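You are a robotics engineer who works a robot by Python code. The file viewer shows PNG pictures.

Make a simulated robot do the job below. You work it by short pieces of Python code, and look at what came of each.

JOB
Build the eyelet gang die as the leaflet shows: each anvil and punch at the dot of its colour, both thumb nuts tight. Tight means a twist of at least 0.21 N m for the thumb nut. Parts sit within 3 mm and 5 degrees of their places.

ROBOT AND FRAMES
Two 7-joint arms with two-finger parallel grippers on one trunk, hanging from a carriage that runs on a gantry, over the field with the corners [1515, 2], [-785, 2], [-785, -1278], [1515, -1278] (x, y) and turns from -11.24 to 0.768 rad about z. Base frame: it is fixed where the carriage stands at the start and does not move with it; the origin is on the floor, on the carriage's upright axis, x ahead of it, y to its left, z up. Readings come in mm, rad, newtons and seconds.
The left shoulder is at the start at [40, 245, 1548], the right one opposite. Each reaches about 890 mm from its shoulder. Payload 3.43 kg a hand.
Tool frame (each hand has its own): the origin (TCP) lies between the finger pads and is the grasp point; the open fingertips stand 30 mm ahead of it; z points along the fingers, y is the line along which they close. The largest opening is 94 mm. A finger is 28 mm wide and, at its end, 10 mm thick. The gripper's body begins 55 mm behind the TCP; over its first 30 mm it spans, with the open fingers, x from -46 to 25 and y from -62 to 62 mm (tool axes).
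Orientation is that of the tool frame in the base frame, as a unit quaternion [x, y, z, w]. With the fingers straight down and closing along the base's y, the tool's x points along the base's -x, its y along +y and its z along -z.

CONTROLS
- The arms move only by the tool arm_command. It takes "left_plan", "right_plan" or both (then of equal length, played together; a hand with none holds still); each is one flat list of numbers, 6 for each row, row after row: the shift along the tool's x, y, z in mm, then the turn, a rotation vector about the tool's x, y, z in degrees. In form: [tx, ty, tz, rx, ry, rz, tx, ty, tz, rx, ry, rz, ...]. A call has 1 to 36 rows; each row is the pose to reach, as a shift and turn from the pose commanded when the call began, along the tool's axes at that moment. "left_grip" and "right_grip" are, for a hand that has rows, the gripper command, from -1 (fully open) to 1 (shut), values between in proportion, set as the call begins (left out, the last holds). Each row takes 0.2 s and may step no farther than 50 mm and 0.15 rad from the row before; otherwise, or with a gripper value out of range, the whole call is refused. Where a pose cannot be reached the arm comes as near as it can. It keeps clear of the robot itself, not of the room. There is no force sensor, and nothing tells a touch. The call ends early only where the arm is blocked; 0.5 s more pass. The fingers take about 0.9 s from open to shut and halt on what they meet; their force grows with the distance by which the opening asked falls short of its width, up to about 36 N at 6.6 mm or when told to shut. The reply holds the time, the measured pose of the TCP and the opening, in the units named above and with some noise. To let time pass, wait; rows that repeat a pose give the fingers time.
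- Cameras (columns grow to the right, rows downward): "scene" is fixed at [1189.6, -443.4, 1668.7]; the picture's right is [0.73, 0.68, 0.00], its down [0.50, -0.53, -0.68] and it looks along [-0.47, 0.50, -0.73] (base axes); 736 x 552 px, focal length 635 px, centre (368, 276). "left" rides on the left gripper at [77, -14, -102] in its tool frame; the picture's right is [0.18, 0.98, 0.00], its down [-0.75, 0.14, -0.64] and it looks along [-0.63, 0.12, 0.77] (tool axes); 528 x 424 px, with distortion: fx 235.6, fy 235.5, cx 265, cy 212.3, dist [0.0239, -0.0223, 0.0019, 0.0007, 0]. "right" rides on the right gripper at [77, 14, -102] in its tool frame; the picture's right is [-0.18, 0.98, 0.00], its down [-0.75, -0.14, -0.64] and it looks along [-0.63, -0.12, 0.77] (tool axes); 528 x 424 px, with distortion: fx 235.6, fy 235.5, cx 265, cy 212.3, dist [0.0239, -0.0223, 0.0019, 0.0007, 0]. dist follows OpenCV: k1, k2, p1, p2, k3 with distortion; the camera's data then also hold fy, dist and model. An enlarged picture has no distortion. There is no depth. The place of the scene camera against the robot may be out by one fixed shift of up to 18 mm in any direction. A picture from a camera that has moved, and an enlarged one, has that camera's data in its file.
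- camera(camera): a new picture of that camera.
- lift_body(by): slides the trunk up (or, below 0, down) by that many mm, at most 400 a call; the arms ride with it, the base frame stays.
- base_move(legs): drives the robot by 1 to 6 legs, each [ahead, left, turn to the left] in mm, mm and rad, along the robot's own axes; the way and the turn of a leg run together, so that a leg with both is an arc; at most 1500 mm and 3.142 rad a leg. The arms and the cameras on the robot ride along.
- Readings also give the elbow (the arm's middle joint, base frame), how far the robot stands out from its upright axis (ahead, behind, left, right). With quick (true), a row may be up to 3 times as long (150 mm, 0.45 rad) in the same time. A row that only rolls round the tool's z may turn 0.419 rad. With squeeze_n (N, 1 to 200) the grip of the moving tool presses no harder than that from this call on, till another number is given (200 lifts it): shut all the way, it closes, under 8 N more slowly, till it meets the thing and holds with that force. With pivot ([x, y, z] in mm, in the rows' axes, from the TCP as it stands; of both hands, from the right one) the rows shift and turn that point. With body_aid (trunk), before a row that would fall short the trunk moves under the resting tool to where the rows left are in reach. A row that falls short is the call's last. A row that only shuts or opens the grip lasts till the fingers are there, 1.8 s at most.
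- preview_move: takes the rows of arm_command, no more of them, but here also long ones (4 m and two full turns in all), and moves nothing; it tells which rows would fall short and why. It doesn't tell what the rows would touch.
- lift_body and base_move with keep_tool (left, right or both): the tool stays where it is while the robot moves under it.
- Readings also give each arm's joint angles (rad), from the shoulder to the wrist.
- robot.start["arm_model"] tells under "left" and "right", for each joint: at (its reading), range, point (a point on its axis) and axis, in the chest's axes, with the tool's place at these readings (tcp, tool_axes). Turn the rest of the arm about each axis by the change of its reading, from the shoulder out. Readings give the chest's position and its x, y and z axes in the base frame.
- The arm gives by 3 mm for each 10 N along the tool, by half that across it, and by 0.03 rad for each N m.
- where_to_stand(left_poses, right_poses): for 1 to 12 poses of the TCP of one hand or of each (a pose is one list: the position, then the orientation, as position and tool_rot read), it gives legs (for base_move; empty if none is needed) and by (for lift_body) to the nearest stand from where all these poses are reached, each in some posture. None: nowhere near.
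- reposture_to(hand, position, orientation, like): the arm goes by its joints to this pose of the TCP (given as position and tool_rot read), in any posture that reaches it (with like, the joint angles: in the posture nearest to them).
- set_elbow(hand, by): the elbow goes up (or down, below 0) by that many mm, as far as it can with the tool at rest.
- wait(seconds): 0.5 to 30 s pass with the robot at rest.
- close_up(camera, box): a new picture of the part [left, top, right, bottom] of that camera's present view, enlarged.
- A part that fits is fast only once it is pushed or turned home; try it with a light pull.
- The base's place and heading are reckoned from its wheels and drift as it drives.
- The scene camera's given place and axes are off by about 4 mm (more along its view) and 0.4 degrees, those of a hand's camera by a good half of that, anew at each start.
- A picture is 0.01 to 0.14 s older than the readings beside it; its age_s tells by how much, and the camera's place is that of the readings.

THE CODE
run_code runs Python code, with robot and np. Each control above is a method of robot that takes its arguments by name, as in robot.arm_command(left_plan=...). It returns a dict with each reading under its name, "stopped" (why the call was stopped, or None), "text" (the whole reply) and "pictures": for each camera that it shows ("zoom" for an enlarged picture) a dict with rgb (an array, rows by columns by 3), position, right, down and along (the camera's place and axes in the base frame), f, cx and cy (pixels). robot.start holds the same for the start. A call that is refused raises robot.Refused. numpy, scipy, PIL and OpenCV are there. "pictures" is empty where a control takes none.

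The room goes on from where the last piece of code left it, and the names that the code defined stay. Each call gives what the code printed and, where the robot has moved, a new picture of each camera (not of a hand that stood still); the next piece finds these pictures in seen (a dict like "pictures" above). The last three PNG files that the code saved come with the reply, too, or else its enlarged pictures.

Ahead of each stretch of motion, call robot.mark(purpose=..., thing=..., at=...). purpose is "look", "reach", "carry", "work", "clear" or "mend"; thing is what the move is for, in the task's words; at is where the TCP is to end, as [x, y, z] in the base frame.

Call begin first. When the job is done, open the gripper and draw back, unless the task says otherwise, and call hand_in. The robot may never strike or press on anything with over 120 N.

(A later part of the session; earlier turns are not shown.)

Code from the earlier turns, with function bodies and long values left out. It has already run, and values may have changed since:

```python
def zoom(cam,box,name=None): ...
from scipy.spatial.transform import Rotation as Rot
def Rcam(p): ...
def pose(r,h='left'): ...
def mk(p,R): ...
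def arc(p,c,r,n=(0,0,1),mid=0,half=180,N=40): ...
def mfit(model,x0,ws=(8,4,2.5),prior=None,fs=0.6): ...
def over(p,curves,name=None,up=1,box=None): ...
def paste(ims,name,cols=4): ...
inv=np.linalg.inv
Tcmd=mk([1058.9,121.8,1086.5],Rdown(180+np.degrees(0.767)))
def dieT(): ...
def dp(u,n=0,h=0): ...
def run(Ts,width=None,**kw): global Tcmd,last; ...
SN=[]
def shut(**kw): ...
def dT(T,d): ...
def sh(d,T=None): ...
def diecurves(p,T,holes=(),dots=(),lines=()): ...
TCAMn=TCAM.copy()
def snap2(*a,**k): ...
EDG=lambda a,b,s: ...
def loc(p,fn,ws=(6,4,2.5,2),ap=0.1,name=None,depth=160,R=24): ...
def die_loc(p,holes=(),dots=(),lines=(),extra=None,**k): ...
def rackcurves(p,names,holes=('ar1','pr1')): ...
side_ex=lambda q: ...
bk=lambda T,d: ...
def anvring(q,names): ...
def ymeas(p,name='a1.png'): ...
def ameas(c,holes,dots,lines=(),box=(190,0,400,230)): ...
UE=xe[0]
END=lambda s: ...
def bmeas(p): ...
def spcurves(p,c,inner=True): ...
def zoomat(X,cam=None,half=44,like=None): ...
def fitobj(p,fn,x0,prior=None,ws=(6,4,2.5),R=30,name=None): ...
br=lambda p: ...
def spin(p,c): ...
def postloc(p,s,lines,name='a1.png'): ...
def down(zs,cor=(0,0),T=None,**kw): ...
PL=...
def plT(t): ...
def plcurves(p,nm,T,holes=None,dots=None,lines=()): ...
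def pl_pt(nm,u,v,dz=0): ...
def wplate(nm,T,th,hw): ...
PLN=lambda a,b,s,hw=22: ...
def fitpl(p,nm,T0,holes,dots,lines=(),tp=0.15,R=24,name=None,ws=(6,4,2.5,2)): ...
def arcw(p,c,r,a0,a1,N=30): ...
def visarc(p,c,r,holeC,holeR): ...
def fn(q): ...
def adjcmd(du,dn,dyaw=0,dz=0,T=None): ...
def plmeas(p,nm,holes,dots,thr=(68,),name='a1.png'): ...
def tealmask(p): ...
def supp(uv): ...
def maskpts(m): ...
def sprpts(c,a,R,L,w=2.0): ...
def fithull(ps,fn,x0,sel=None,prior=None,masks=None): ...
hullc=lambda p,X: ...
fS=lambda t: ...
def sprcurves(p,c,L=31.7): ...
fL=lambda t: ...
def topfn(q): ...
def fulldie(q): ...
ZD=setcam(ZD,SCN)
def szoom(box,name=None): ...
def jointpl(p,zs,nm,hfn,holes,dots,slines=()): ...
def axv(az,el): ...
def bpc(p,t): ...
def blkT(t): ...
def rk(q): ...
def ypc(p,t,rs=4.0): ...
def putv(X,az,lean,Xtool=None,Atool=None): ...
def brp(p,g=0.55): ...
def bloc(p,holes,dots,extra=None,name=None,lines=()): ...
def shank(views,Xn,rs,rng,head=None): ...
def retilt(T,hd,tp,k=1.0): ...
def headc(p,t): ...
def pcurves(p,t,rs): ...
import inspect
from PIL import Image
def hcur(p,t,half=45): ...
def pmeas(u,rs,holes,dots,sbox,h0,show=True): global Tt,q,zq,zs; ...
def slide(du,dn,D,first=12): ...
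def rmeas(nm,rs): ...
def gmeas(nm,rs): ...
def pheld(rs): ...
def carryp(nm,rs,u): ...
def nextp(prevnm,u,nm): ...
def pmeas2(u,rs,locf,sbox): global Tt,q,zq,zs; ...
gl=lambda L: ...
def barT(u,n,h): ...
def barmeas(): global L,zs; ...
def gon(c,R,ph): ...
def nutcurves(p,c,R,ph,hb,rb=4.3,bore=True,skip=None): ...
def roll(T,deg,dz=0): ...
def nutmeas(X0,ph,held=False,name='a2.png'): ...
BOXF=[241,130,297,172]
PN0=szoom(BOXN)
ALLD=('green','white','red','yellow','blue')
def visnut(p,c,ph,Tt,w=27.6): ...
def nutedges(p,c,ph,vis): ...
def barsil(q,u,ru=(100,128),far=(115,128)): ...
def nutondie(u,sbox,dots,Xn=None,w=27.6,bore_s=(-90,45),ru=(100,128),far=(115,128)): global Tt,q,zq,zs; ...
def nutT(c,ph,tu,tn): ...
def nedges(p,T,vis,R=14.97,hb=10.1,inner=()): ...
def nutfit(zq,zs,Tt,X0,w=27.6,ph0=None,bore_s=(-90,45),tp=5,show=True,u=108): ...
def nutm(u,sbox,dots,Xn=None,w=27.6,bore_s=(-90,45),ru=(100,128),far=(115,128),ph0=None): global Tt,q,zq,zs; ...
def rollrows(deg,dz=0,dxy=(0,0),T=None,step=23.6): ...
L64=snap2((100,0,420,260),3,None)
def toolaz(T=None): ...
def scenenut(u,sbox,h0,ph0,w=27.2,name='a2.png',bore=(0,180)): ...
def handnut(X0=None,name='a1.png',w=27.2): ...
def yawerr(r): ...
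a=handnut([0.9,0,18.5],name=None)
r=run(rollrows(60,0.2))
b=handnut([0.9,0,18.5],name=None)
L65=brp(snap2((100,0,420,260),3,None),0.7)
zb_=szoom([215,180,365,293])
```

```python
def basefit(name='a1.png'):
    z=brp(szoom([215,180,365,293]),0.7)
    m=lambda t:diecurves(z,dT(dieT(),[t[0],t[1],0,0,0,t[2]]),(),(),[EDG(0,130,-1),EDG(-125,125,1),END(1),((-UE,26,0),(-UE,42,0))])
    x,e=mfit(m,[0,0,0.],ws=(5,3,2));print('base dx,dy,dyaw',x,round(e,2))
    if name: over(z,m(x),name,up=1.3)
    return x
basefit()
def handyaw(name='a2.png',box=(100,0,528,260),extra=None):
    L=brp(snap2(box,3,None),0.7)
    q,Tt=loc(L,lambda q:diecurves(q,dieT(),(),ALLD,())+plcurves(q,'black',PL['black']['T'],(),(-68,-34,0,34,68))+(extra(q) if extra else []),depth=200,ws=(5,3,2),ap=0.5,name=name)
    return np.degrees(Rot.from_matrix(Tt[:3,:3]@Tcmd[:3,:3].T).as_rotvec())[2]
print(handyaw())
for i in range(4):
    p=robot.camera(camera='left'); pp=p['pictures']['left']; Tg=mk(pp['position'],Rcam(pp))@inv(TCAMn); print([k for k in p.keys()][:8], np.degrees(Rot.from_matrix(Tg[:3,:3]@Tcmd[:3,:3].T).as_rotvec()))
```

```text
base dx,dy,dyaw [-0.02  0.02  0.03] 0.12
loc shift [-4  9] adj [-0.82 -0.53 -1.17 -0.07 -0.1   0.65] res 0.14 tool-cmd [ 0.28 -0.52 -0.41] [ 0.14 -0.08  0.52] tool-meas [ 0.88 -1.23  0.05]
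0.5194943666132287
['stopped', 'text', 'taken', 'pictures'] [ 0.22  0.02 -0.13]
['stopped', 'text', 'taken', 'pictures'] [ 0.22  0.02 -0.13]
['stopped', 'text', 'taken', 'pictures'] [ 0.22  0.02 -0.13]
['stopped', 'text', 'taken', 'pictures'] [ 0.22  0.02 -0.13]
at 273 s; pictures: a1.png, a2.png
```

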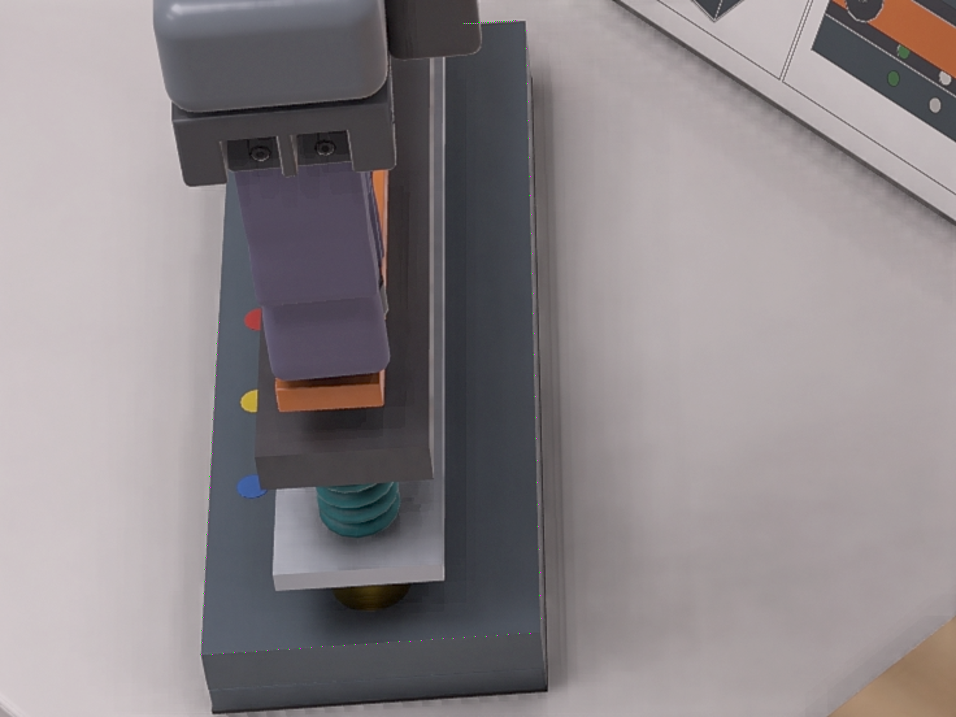

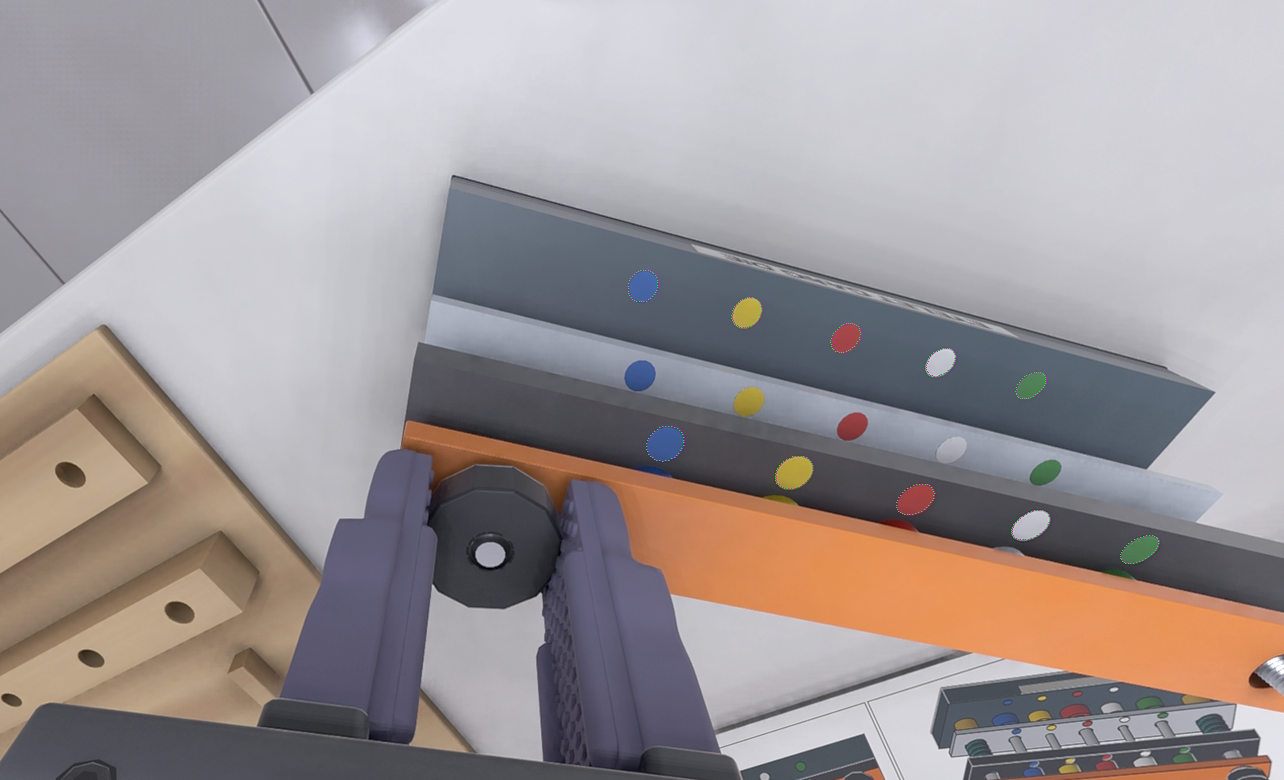

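```python
Lb=brp(L64,0.7)
def f64(q): return diecurves(q,dieT(),(),(),[((-100,45,-22),(130,45,-22))])+diecurves(q,dieT(),(),(),[END(1)])+barsil(q,108,(112,128),(120,128))
def f64(q): return diecurves(q,dieT(),(),(),[EDG(-60,130,1),END(1),EDG(118,132,-1)])+barsil(q,108,(112,128),(120,128))
q,Tt=loc(Lb,f64,depth=200,ws=(5,3,2),ap=0.5,name='a1.png')
```

```text
loc shift [-5  6] adj [ 1.77 -0.48  0.44  0.15  0.07  1.07] res 0.15 tool-cmd [ 0.25 -1.1   1.57] [0.06 0.01 1.16] tool-meas [-0.06 -1.31 -0.23]
at 273 s; pictures: a1.png
```

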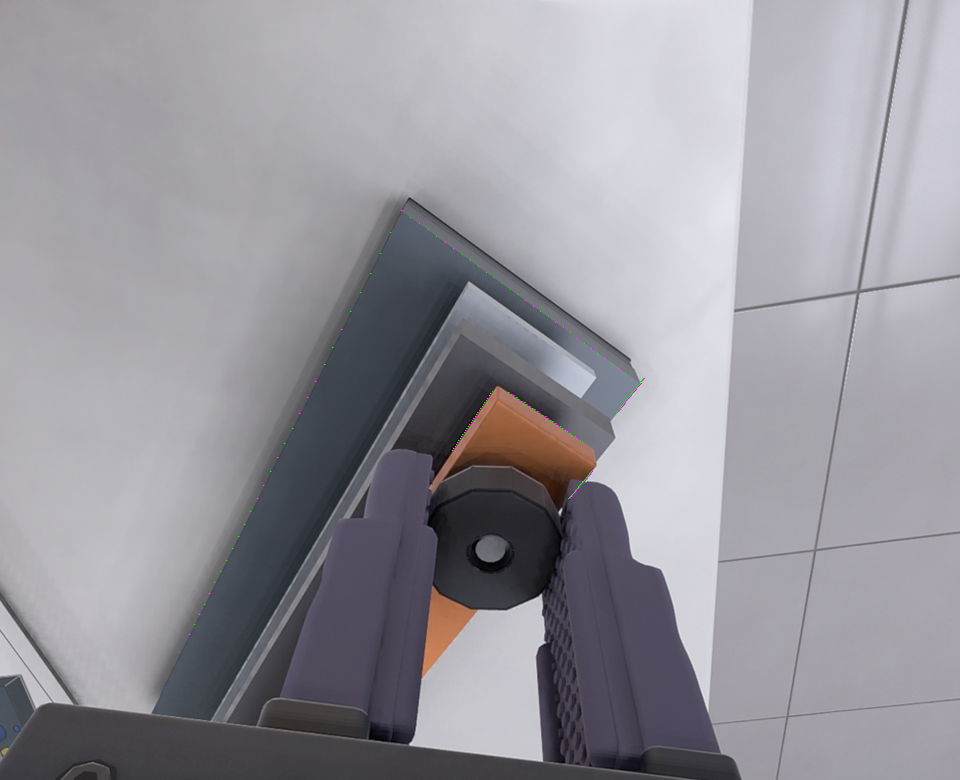

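```python
TR=[]
def tstep(deg,dz=None,vis=True,X0=(0.9,0,18.6)):
    r=run(rollrows(deg,deg*1.25/360 if dz is None else dz))
    rel,_=handnut(list(X0),name=None)
    v=handyaw(name=None) if vis else np.nan
    g=SN[-1]['given']@inv(TCAMn);yg=np.degrees(Rot.from_matrix(g[:3,:3]@Tcmd[:3,:3].T).as_rotvec())[2]
    TR.append((toolaz(),yawerr(r),yg,v,rel,r['left_width']));print('==> az,read,given,vis,rel,w',np.round(TR[-1],2));return TR[-1]
for i in range(2):
    t=tstep(14)
    if (t[1]+t[2])/2>0.35 or abs(t[4]-7)>4: break
```

```text
n 2 t 273.8 pos [ 561.7   -2.8 1012.4] err [-0.6   0.71 -0.51] rot [0.22 0.07 0.11] w 27.3 q [-0.26  1.68 -1.22  2.   -0.1  -0.33  1.5 ] chest 1550.6 None ["left joints allow a turn about the tool's z of: [4.538, -1.396]"]
hand: nut in tool [ 0.77  0.03 18.85] rel. phase 6.94 res 0.16 post tip above nut top [0.86] 0.1
loc shift [7 8] adj [ 0.95 -1.19 -1.52 -0.12 -0.05  0.46] res 0.15 tool-cmd [ 0.29 -0.6  -0.38] [ 0.15 -0.12  0.61] tool-meas [ 0.89 -1.31  0.13]
==> az,read,given,vis,rel,w [216.     0.11   0.14   0.61   6.94  27.3 ]
n 2 t 274.5 pos [ 561.6   -2.8 1012.4] err [-0.7   0.71 -0.46] rot [0.11 0.02 0.15] w 27.3 q [-0.27  1.68 -1.21  2.   -0.1  -0.32  1.26] chest 1550.6 None ["left joints allow a turn about the tool's z of: [4.189, -1.745]"]
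hand: nut in tool [ 0.77  0.02 18.87] rel. phase 6.99 res 0.18 post tip above nut top [0.89] 0.09
loc shift [5 5] adj [ 0.28 -1.29 -0.92  0.03 -0.04  0.35] res 0.14 tool-cmd [ 0.29 -0.62 -0.4 ] [ 0.15 -0.15  0.56] tool-meas [ 0.99 -1.33  0.06]
==> az,read,given,vis,rel,w [202.     0.15   0.21   0.56   6.99  27.3 ]
at 274 s; pictures: scene, left, 1248_zoom.png, 1249_zoom.png, 1250_zoom.png
```

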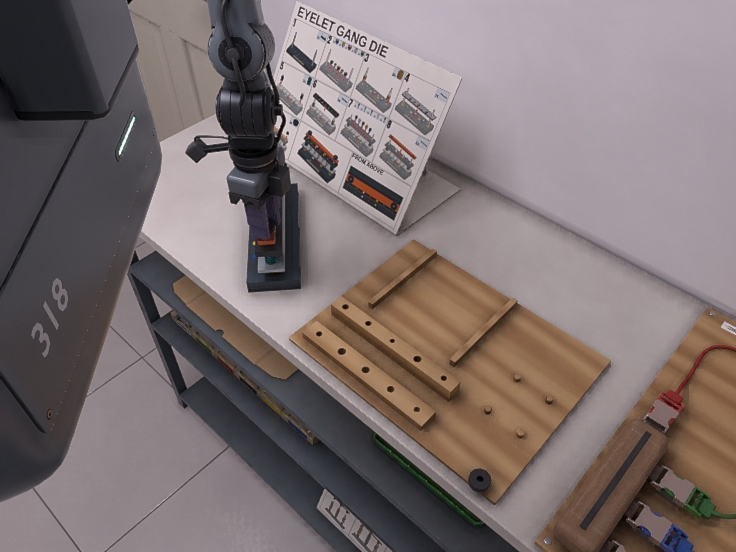

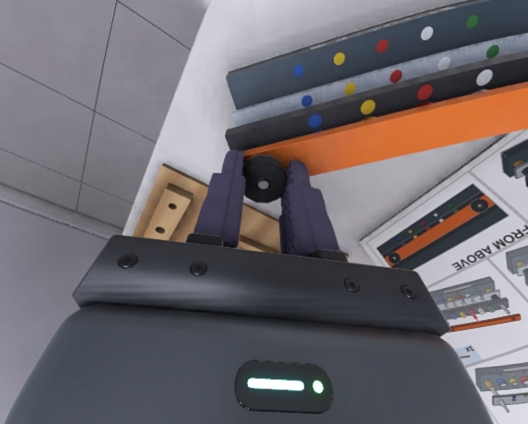

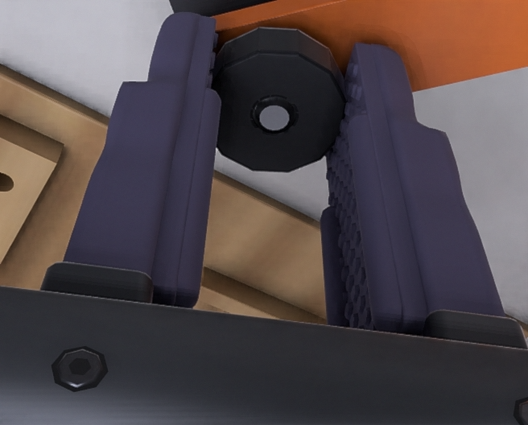

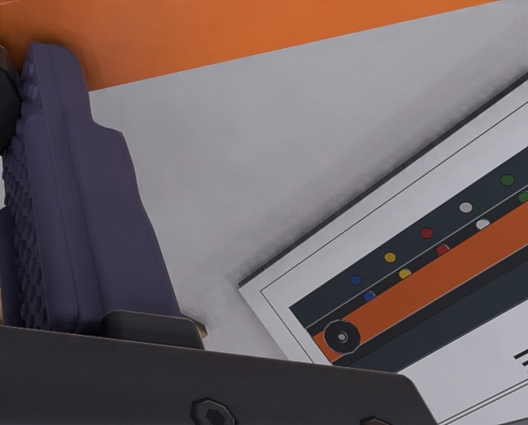

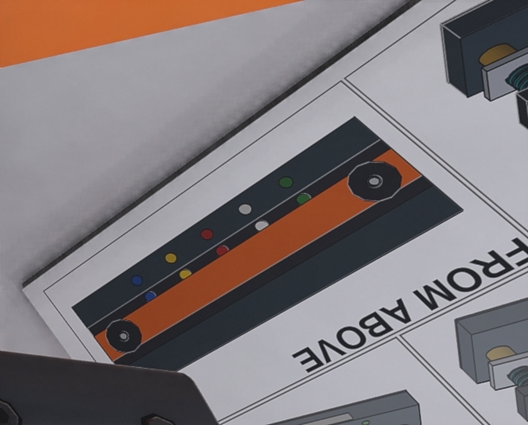

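```python
import io,contextlib
def quiet(f,*a,**k):
    s=io.StringIO()
    with contextlib.redirect_stdout(s): o=f(*a,**k)
    print('\n'.join(l for l in s.getvalue().split('\n') if l.startswith(('==>','hand:','scene nut','base'))));return o
for i in range(3):
    t=quiet(tstep,18)
    if t[3]>0.75 or abs(t[4]-7)>1.5: break
Image.fromarray(brp(SN[-1],0.7)['rgb']).save('a1.png')
```

```text
hand: nut in tool [ 0.75  0.07 18.93] rel. phase 6.92 res 0.22 post tip above nut top [0.96] 0.19
==> az,read,given,vis,rel,w [184.    -0.22   0.05   0.65   6.92  27.3 ]
hand: nut in tool [ 0.78  0.06 18.89] rel. phase 6.94 res 0.2 post tip above nut top [1.02] 0.13
==> az,read,given,vis,rel,w [166.    -0.01   0.02   0.78   6.94  27.3 ]
at 276 s; pictures: scene, left, a1.png
```

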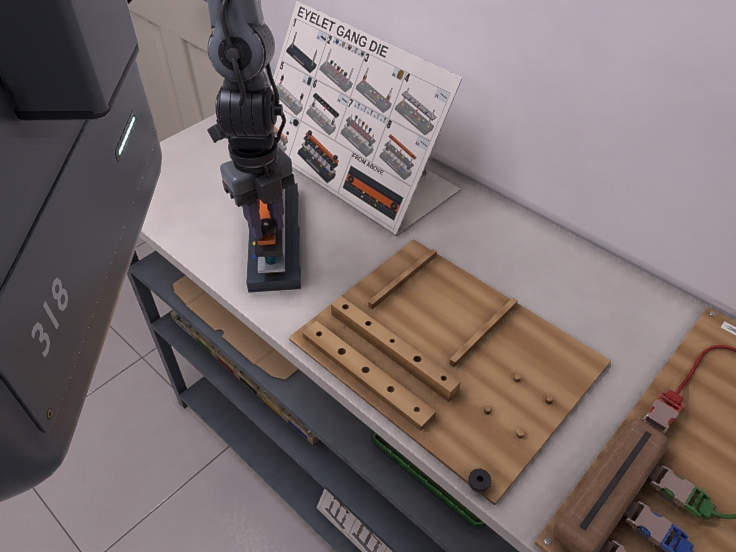

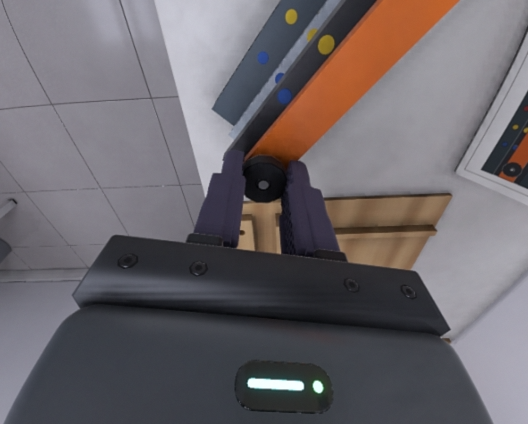

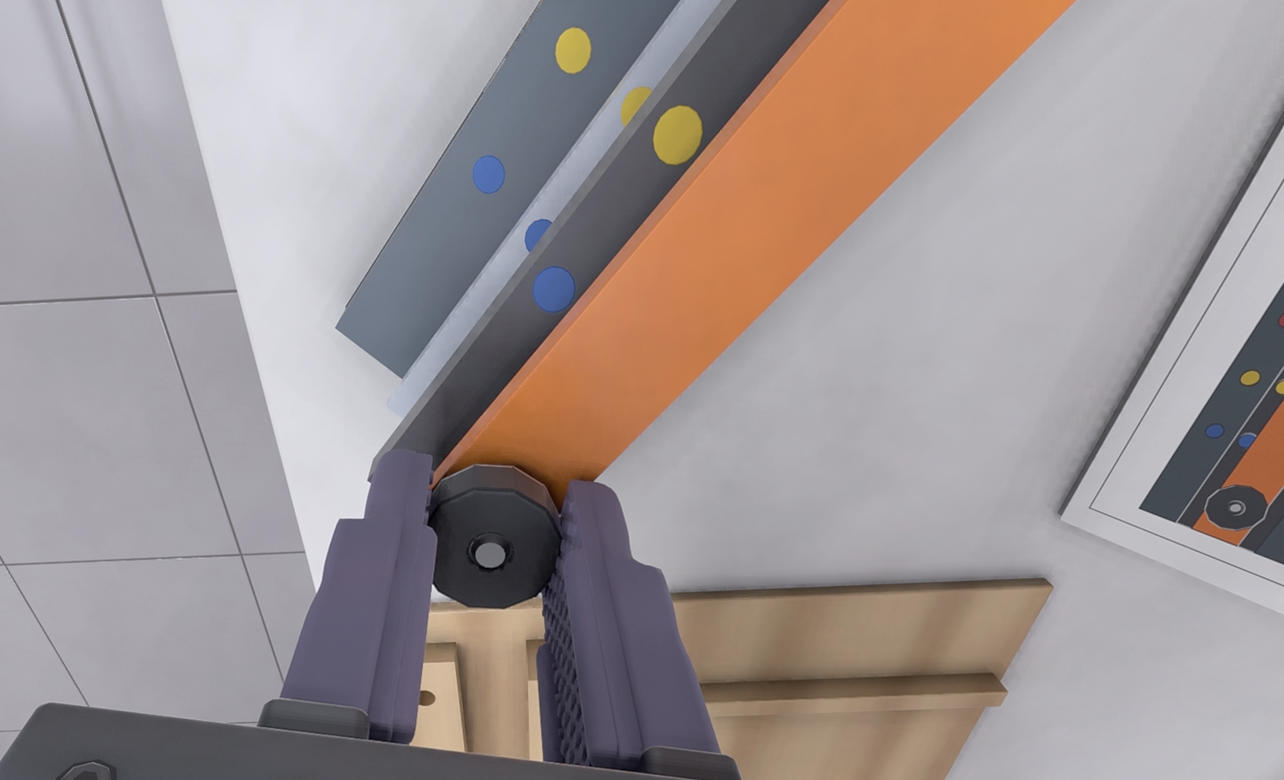

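```python
for i in range(3):
    t=quiet(tstep,20,vis=False)
    if (t[1]+t[2])/2>0.28 or abs(t[4]-7)>1.0: break
zs=szoom([238,198,298,243]);Image.fromarray(brp(zs,0.7)['rgb']).save('a1.png')
```

```text
hand: nut in tool [ 0.75  0.03 18.91] rel. phase 6.92 res 0.19 post tip above nut top [1.1] 0.09
==> az,read,given,vis,rel,w [146.    -0.19  -0.31    nan   6.92  27.3 ]
hand: nut in tool [ 0.98  0.01 18.53] rel. phase 7.35 res 0.16 post tip above nut top [1.11] 0.13
==> az,read,given,vis,rel,w [126.    -0.16  -0.22    nan   7.35  27.3 ]
hand: nut in tool [ 0.78  0.04 18.88] rel. phase 6.97 res 0.19 post tip above nut top [1.21] 0.13
==> az,read,given,vis,rel,w [106.    -0.06   0.01    nan   6.97  27.3 ]
at 278 s; pictures: scene, left, a1.png
```

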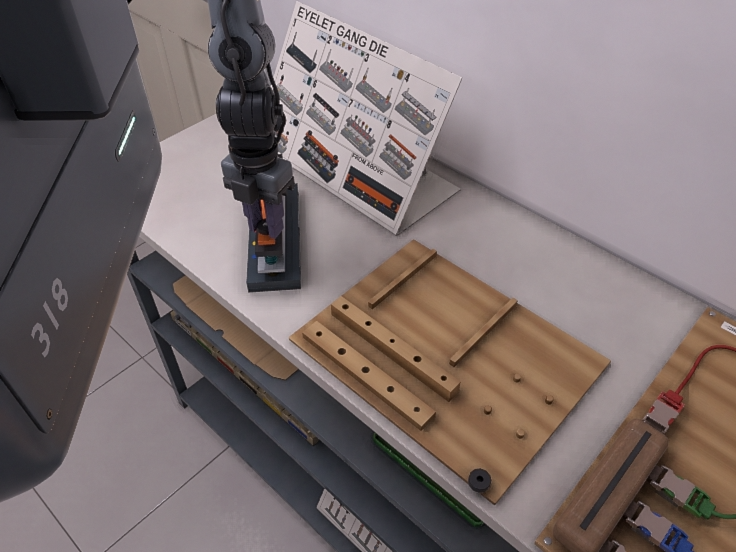

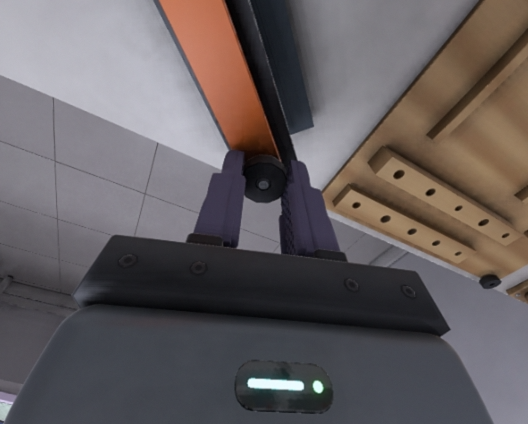

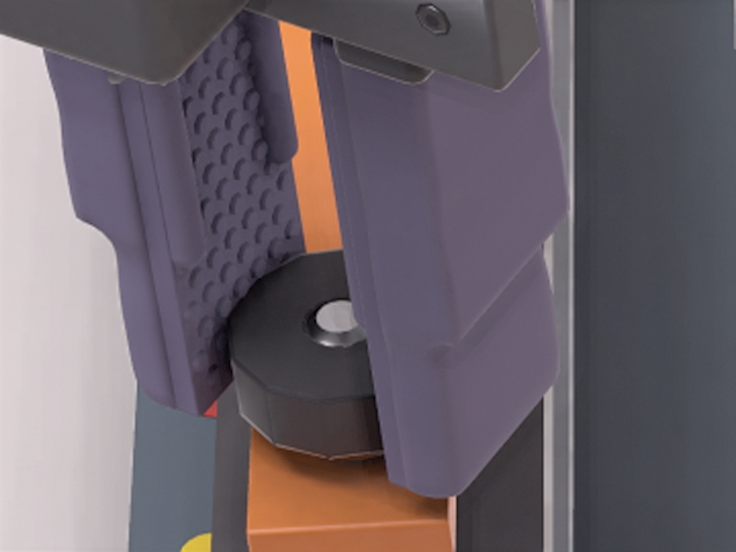

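```python
def heights(name='a1.png',far=True):
    z=brp(szoom([238,222,298,267]),0.7);T=PL['orange']['T'];Tb=PL['black']['T']
    m=lambda t:plcurves(z,'orange',sh([0,0,t[0]],T),(),None,(((130,-10,-8),(130,10,-8)),))+plcurves(z,'black',sh([0,0,t[1]],Tb),(),(),(((130,-19,-12),(130,19,-12)),))
    x,e=mfit(m,[0,0.],ws=(10,6,3,2));ims=[over(z,m(x))];o=[x[0],x[1]]
    if far:
        z2=brp(szoom(BOXF),0.7);m2=lambda t:[(z2,arc(z2,dp(-108,t[0],t[1]),6.5,mid=0,half=110))];x2,e=mfit(m2,[0.5,94],ws=(8,5,3,2));ims.append(over(z2,m2(x2)));o.append(x2[1]-94)
    print('bar near end dz, black plate near end dz, bar far hole dz',np.round(o,2))
    if name: paste(ims,name)
    return o
heights(far=False)
z=brp(PN0,0.7);T=PL['orange']['T']
m=lambda t:plcurves(z,'orange',sh([0,0,t[0]],T),(),None,(((130,-10,-8),(130,10,-8)),));print('before',mfit(m,[0.],ws=(10,6,3,2)))
```

```text
bar near end dz, black plate near end dz, bar far hole dz [ 0.68 -0.13]
before (array([0.68]), 0.13165892443229565)
at 278 s; pictures: a1.png
```

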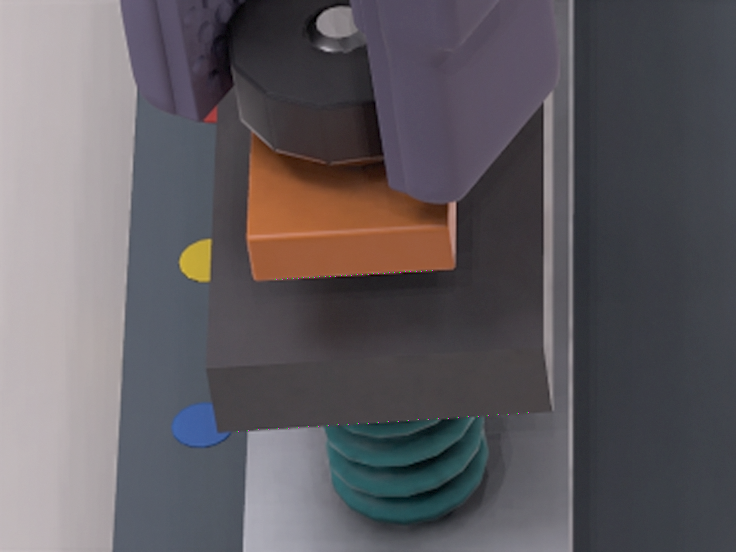

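```python
def rollrows(deg,dz=0,dxy=(0,0),T=None,step=23.6):
    T=Tcmd if T is None else T
    n=1 if abs(deg)<=step else int(np.ceil(abs(deg)/step+0.6)); sp=np.ones(n)
    if n>2: sp[-1]=0.4
    f=np.cumsum(sp)/sp.sum()
    return [sh([dxy[0]*k,dxy[1]*k,-dz*k],roll(T,deg*k)) for k in f]
for i in range(5):
    t=quiet(tstep,23.5,vis=False)
    if (t[1]+t[2])/2>0.28 or abs(t[4]-7)>1.0: break
print(last['left_joint angles']); heights(far=False); basefit(None)
```

```text
hand: nut in tool [ 0.76  0.04 18.91] rel. phase 7.11 res 0.14 post tip above nut top [1.35] 0.09
==> az,read,given,vis,rel,w [82.5   0.04  0.18   nan  7.11 27.3 ]
hand: nut in tool [ 0.8   0.04 18.86] rel. phase 7.08 res 0.15 post tip above nut top [1.44] 0.11
==> az,read,given,vis,rel,w [59.   -0.43 -0.29   nan  7.08 27.3 ]
hand: nut in tool [ 0.78  0.03 18.9 ] rel. phase 7.07 res 0.15 post tip above nut top [1.56] 0.1
==> az,read,given,vis,rel,w [35.5  -0.22 -0.18   nan  7.07 27.3 ]
hand: nut in tool [ 0.77  0.03 18.91] rel. phase 7.01 res 0.18 post tip above nut top [1.61] 0.13
==> az,read,given,vis,rel,w [12.   -0.18 -0.06   nan  7.01 27.3 ]
hand: nut in tool [ 0.92  0.   18.64] rel. phase 7.32 res 0.16 post tip above nut top [1.63] 0.11
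==> az,read,given,vis,rel,w [348.5   -0.21  -0.01    nan   7.32  27.3 ]
[-0.415, 1.682, -1.07, 1.993, -0.089, -0.316, -2.457]
bar near end dz, black plate near end dz, bar far hole dz [ 0.68 -0.13]
base dx,dy,dyaw [-0.06  0.04  0.04] 0.22
at 281 s; pictures: scene, left, a1.png
```

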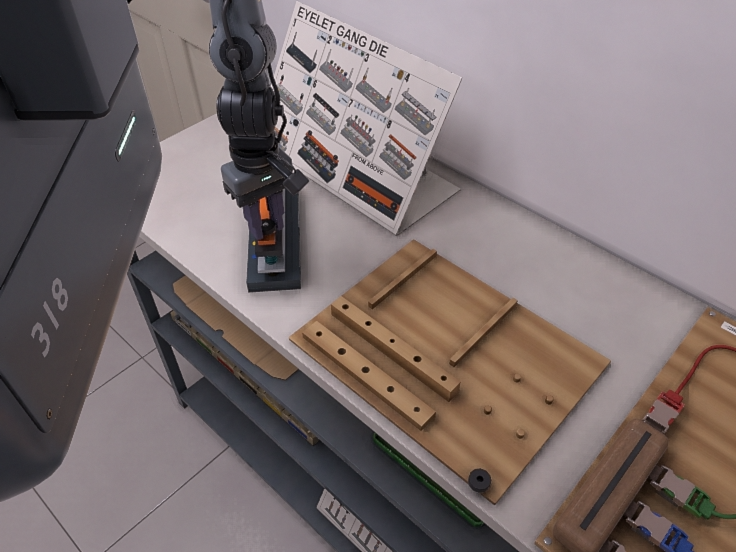

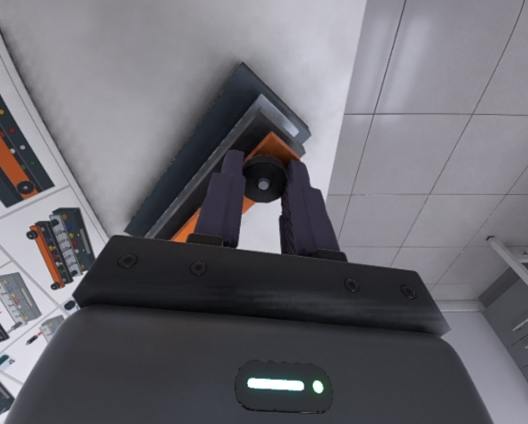

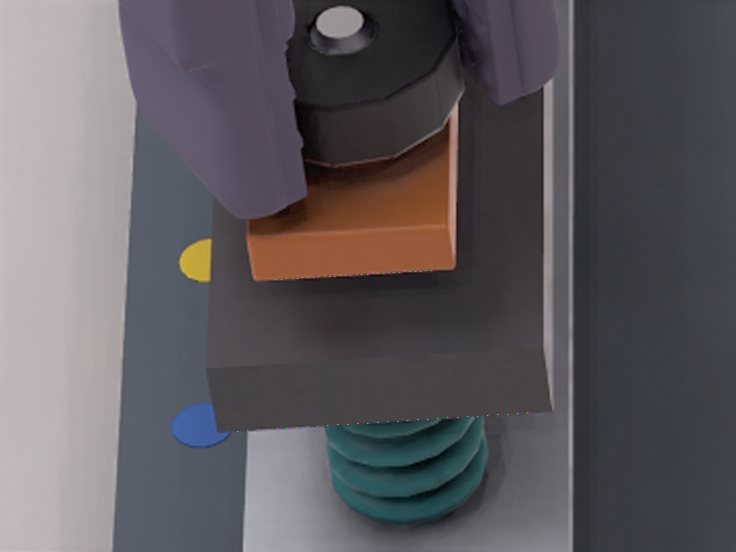

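```python
r=run([Tcmd],width=39); r=run(rollrows(-299,-0.5)); r=shut(); a=handnut([0.9,0,19.3],name=None)
rel0=a[0]
t=quiet(tstep,47,vis=True,X0=a[1])
for i in range(4):
    if (t[1]+t[2])/2>0.28 or abs(t[4]-rel0)>1.5: break
    t=quiet(tstep,23.5,vis=True,X0=a[1])
print(last['left_joint angles']); heights(far=False); basefit(None)
```

```text
n 1 t 281.9 pos [ 562.    -2.8 1010.9] err [-0.3   0.71 -1.22] rot [ 0.    0.   -0.32] w 39.2 q [-0.41  1.68 -1.07  1.99 -0.09 -0.32 -2.46] chest 1550.6 None ["left joints allow a turn about the tool's z of: [0.524, -5.411]"]
n 14 t 285.1 pos [ 562.3   -2.5 1012. ] err [ 0.    1.01 -0.62] rot [0.23 0.12 0.16] w 39.2 q [-0.21  1.67 -1.26  2.   -0.11 -0.33  2.75] chest 1550.6 None ["left joints allow a turn about the tool's z of: [5.76, -0.175]"]
n 1 t 286.4 pos [ 562.2   -2.6 1012. ] err [-0.1   0.91 -0.62] rot [0.23 0.12 0.16] w 28.7 q [-0.21  1.67 -1.26  2.   -0.11 -0.33  2.75] chest 1550.6 None ["left joints allow a turn about the tool's z of: [5.76, -0.175]"]
hand: nut in tool [ 0.97  0.06 19.74] rel. phase 7.76 res 0.27 post tip above nut top [1.88] 0.15
hand: nut in tool [ 1.25  0.01 19.12] rel. phase 7.61 res 0.16 post tip above nut top [1.82] 0.13
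==> az,read,given,vis,rel,w [240.5   -0.24  -0.19  -0.25   7.61  28.7 ]
hand: nut in tool [ 1.38  0.   18.89] rel. phase 7.64 res 0.15 post tip above nut top [1.9] 0.16
==> az,read,given,vis,rel,w [217.    -0.02   0.04   1.16   7.64  28.8 ]
hand: nut in tool [ 1.38 -0.   18.89] rel. phase 7.58 res 0.16 post tip above nut top [1.97] 0.13
==> az,read,given,vis,rel,w [193.5   -0.29  -0.11   0.51   7.58  28.8 ]
hand: nut in tool [ 1.34 -0.   18.94] rel. phase 7.53 res 0.19 post tip above nut top [2.07] 0.11
==> az,read,given,vis,rel,w [170.     0.02   0.04   1.03   7.53  28.8 ]
hand: nut in tool [ 1.26  0.01 19.05] rel. phase 7.3 res 0.18 post tip above nut top [2.15] 0.12
==> az,read,given,vis,rel,w [146.5   -0.33  -0.14   0.46   7.3   28.8 ]
[-0.304, 1.677, -1.173, 1.993, -0.098, -0.316, 0.286]
bar near end dz, black plate near end dz, bar far hole dz [ 0.68 -0.13]
base dx,dy,dyaw [-0.05  0.03  0.04] 0.13
at 290 s; pictures: scene, left, a1.png
```

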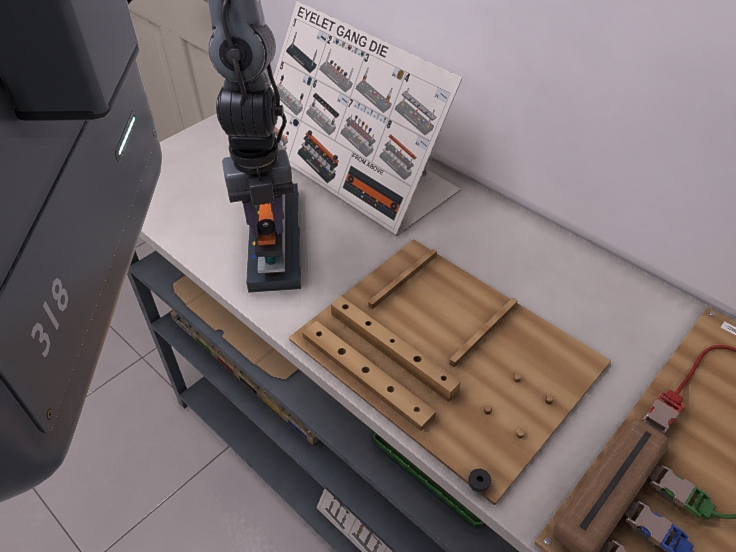

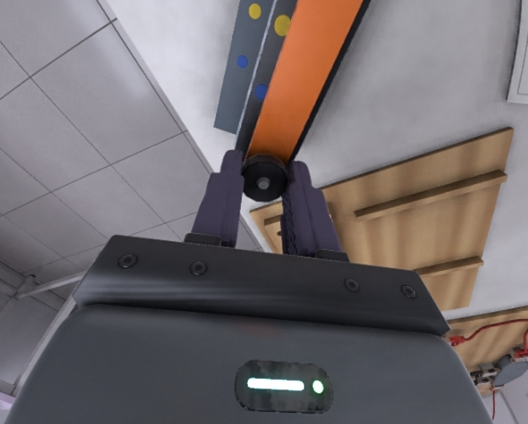

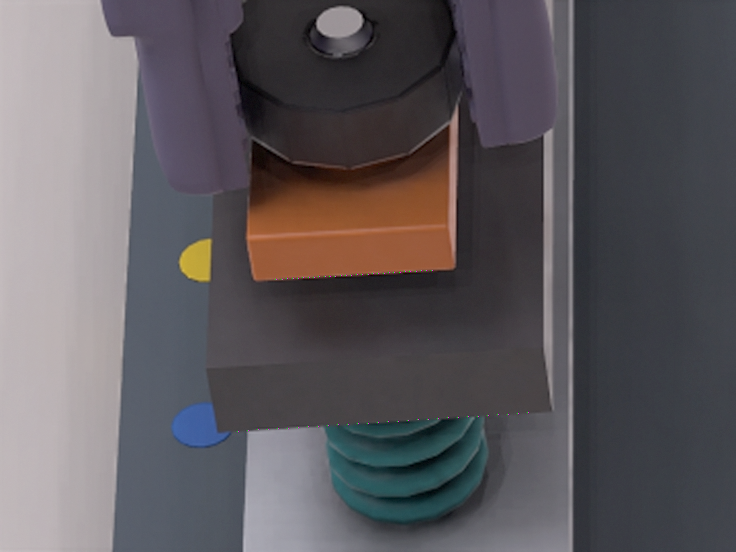

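```python
ims=[Image.fromarray(brp(zoom('scene',b),0.6)['rgb']) for b in ([318,145,348,168],[296,120,326,143],[280,112,310,135],[340,160,372,184])]
paste(ims,'a1.png',cols=2)
zs=szoom([243,208,293,246]);Image.fromarray(brp(zs,0.5)['rgb']).save('a2.png')
```

```text
at 290 s; pictures: a1.png, a2.png
```

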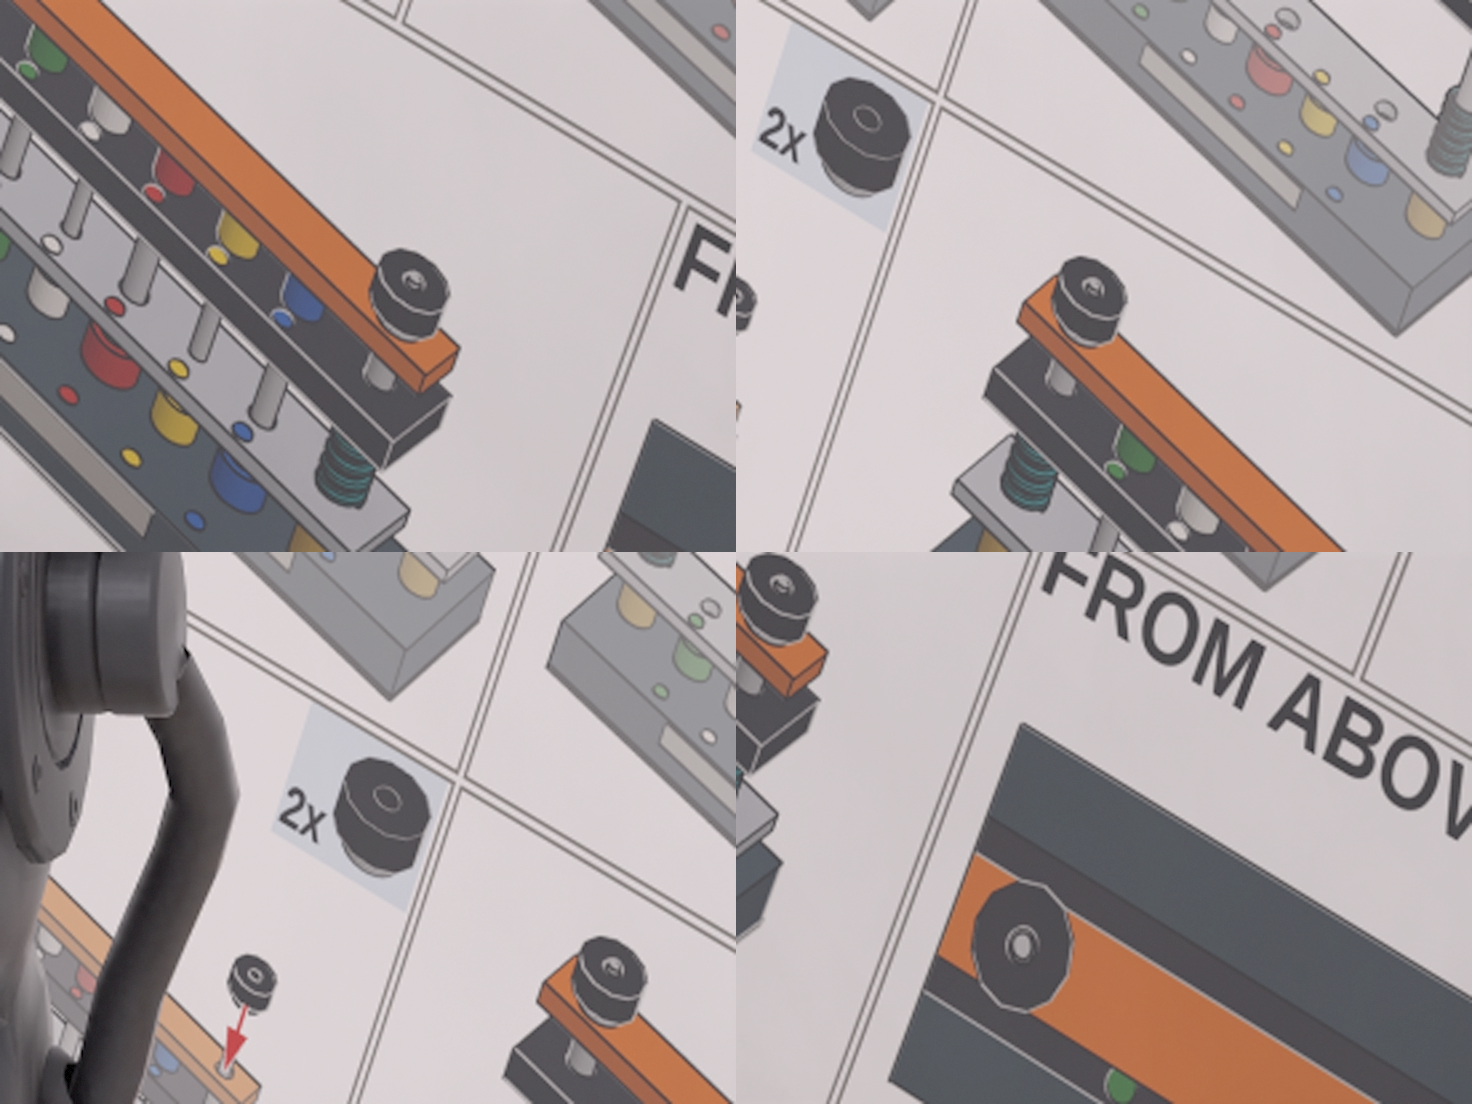

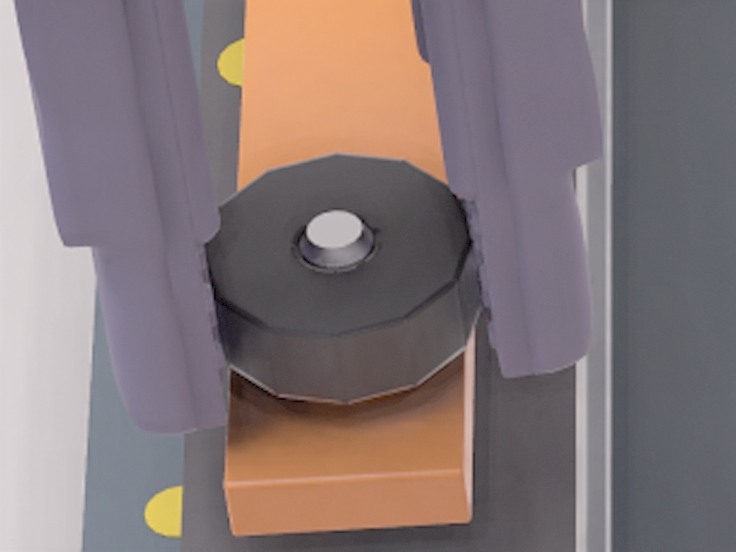

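```python
r=run(rollrows(165,0.57),squeeze_n=9)
a=handnut([1.2,0,19.0],name='a2.png'); print(yawerr(r),r['left_joint angles']); heights(far=False); basefit(None)
```

```text
n 8 t 291.9 pos [ 561.8   -1.4 1012. ] err [-0.5   2.11  0.44] rot [ 0.02  0.11 -0.14] w 29.1 q [-0.42  1.68 -1.07  1.99 -0.09 -0.32 -2.58] chest 1550.7 None ["left joints allow a turn about the tool's z of: [0.349, -5.585]"]
hand: nut in tool [ 1.34  0.02 18.88] rel. phase 7.51 res 0.13 post tip above nut top [2.64] 0.1
-0.14212137352615228 [-0.417, 1.681, -1.068, 1.991, -0.091, -0.319, -2.581]
bar near end dz, black plate near end dz, bar far hole dz [-0.42 -0.19]
base dx,dy,dyaw [-0.05  0.02  0.04] 0.16
at 292 s; pictures: scene, left, a2.png, a1.png
```

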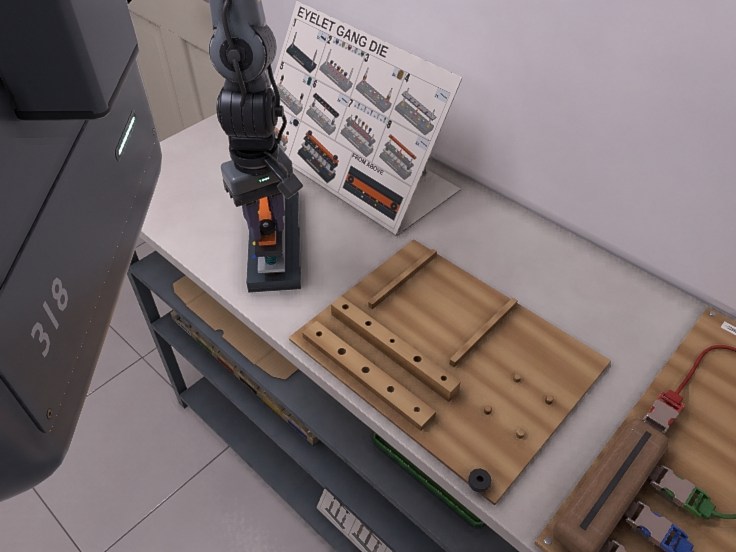

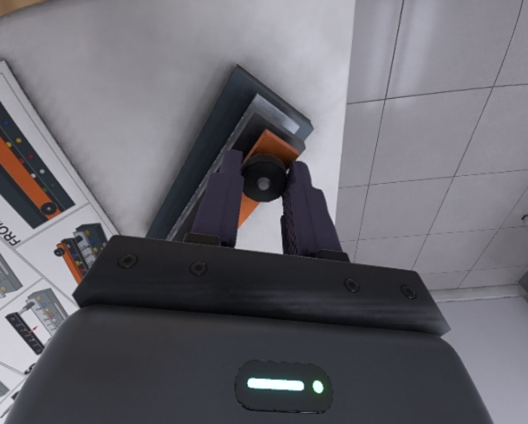

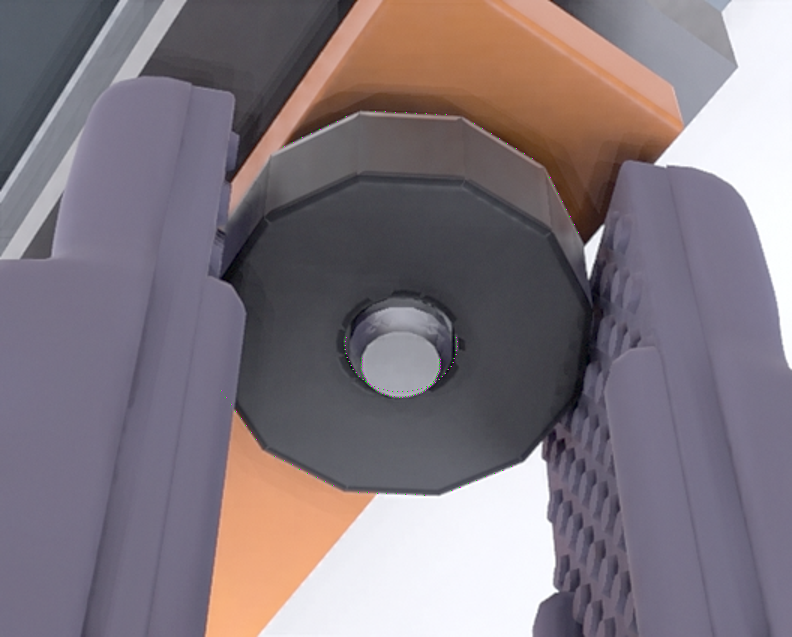

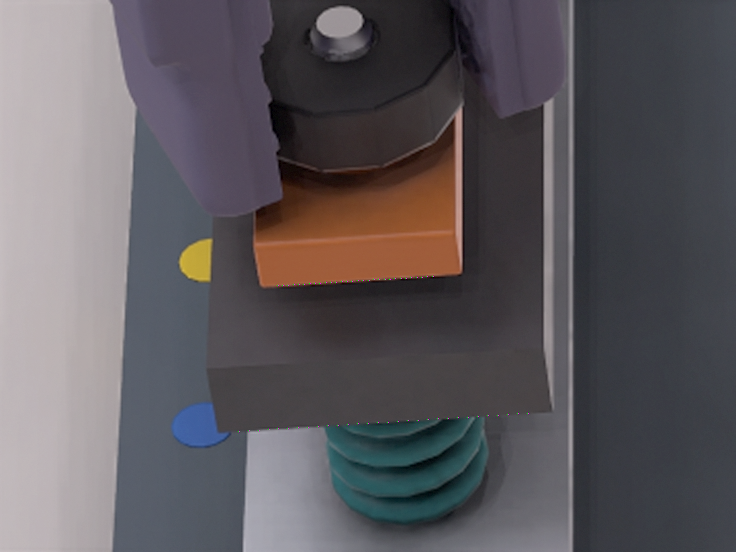

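```python
r=run([Tcmd],width=39); r=run(rollrows(-300,-0.5)); r=shut(squeeze_n=12); a=handnut([0.9,0,19.8],name=None)
rel0=a[0]
t=quiet(tstep,70,vis=True,X0=a[1])
print(last['left_joint angles']); heights(far=False); basefit(None); b=handnut(a[1],name='a2.png')
```

```text
n 1 t 292.7 pos [ 562.4   -3.5 1011.2] err [ 0.1   0.01 -0.36] rot [ 0.02  0.11 -0.26] w 39.0 q [-0.42  1.68 -1.07  1.99 -0.09 -0.32 -2.58] chest 1550.6 None ["left joints allow a turn about the tool's z of: [0.349, -5.585]"]
n 14 t 295.9 pos [ 561.9   -2.7 1011.9] err [-0.4   0.81 -0.16] rot [ 0.09 -0.07  0.43] w 39.0 q [-0.21  1.67 -1.25  1.99 -0.1  -0.32  2.65] chest 1550.6 None ["left joints allow a turn about the tool's z of: [5.585, -0.349]"]
n 1 t 297.0 pos [ 561.7   -2.9 1011.9] err [-0.6   0.61 -0.16] rot [ 0.09 -0.07 -0.14] w 28.9 q [-0.21  1.67 -1.25  1.99 -0.1  -0.32  2.64] chest 1550.7 None ["left joints allow a turn about the tool's z of: [5.585, -0.349]"]
hand: nut in tool [ 1.14  0.03 19.64] rel. phase 6.92 res 0.32 post tip above nut top [2.82] 0.12
hand: nut in tool [ 1.32 -0.   19.13] rel. phase 7.43 res 0.18 post tip above nut top [2.91] 0.09
==> az,read,given,vis,rel,w [211.5   -0.18   0.05   0.76   7.43  28.9 ]
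[-0.26, 1.674, -1.215, 1.99, -0.094, -0.312, 1.419]
bar near end dz, black plate near end dz, bar far hole dz [-1.09 -0.15]
base dx,dy,dyaw [-0.03  0.01  0.03] 0.14
hand: nut in tool [ 1.33 -0.   19.12] rel. phase 7.45 res 0.18 post tip above nut top [2.9] 0.1
at 298 s; pictures: scene, left, a1.png, a2.png
```

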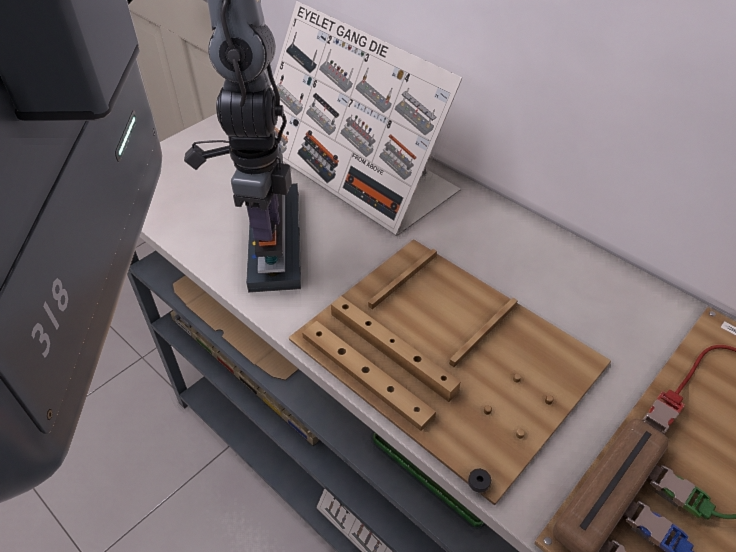

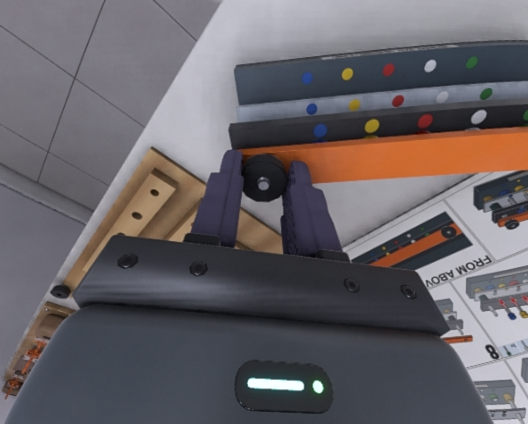

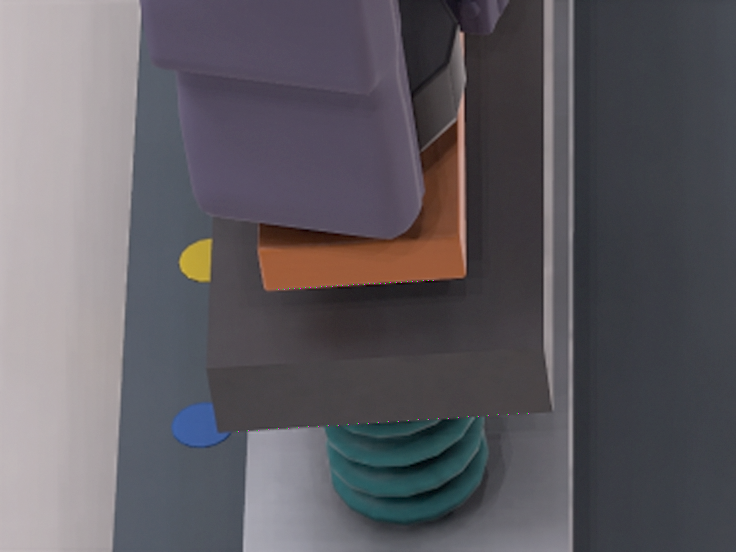

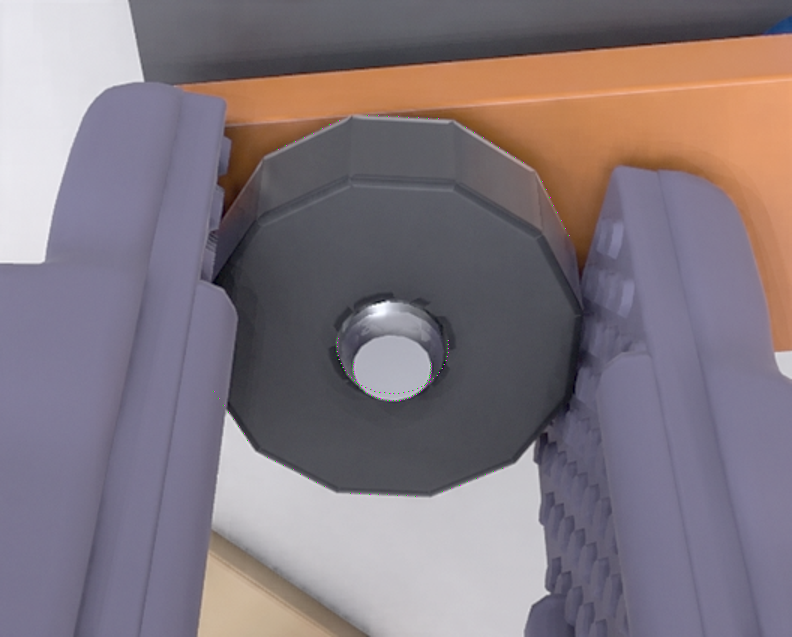

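```python
z2=brp(szoom([241,126,301,171]),0.7)
L=brp(snap2((100,0,528,260),3,None),0.7)
Image.fromarray(z2['rgb']).save('a1.png'); Image.fromarray(L['rgb']).save('a2.png')
```

```text
at 298 s; pictures: a1.png, a2.png
```

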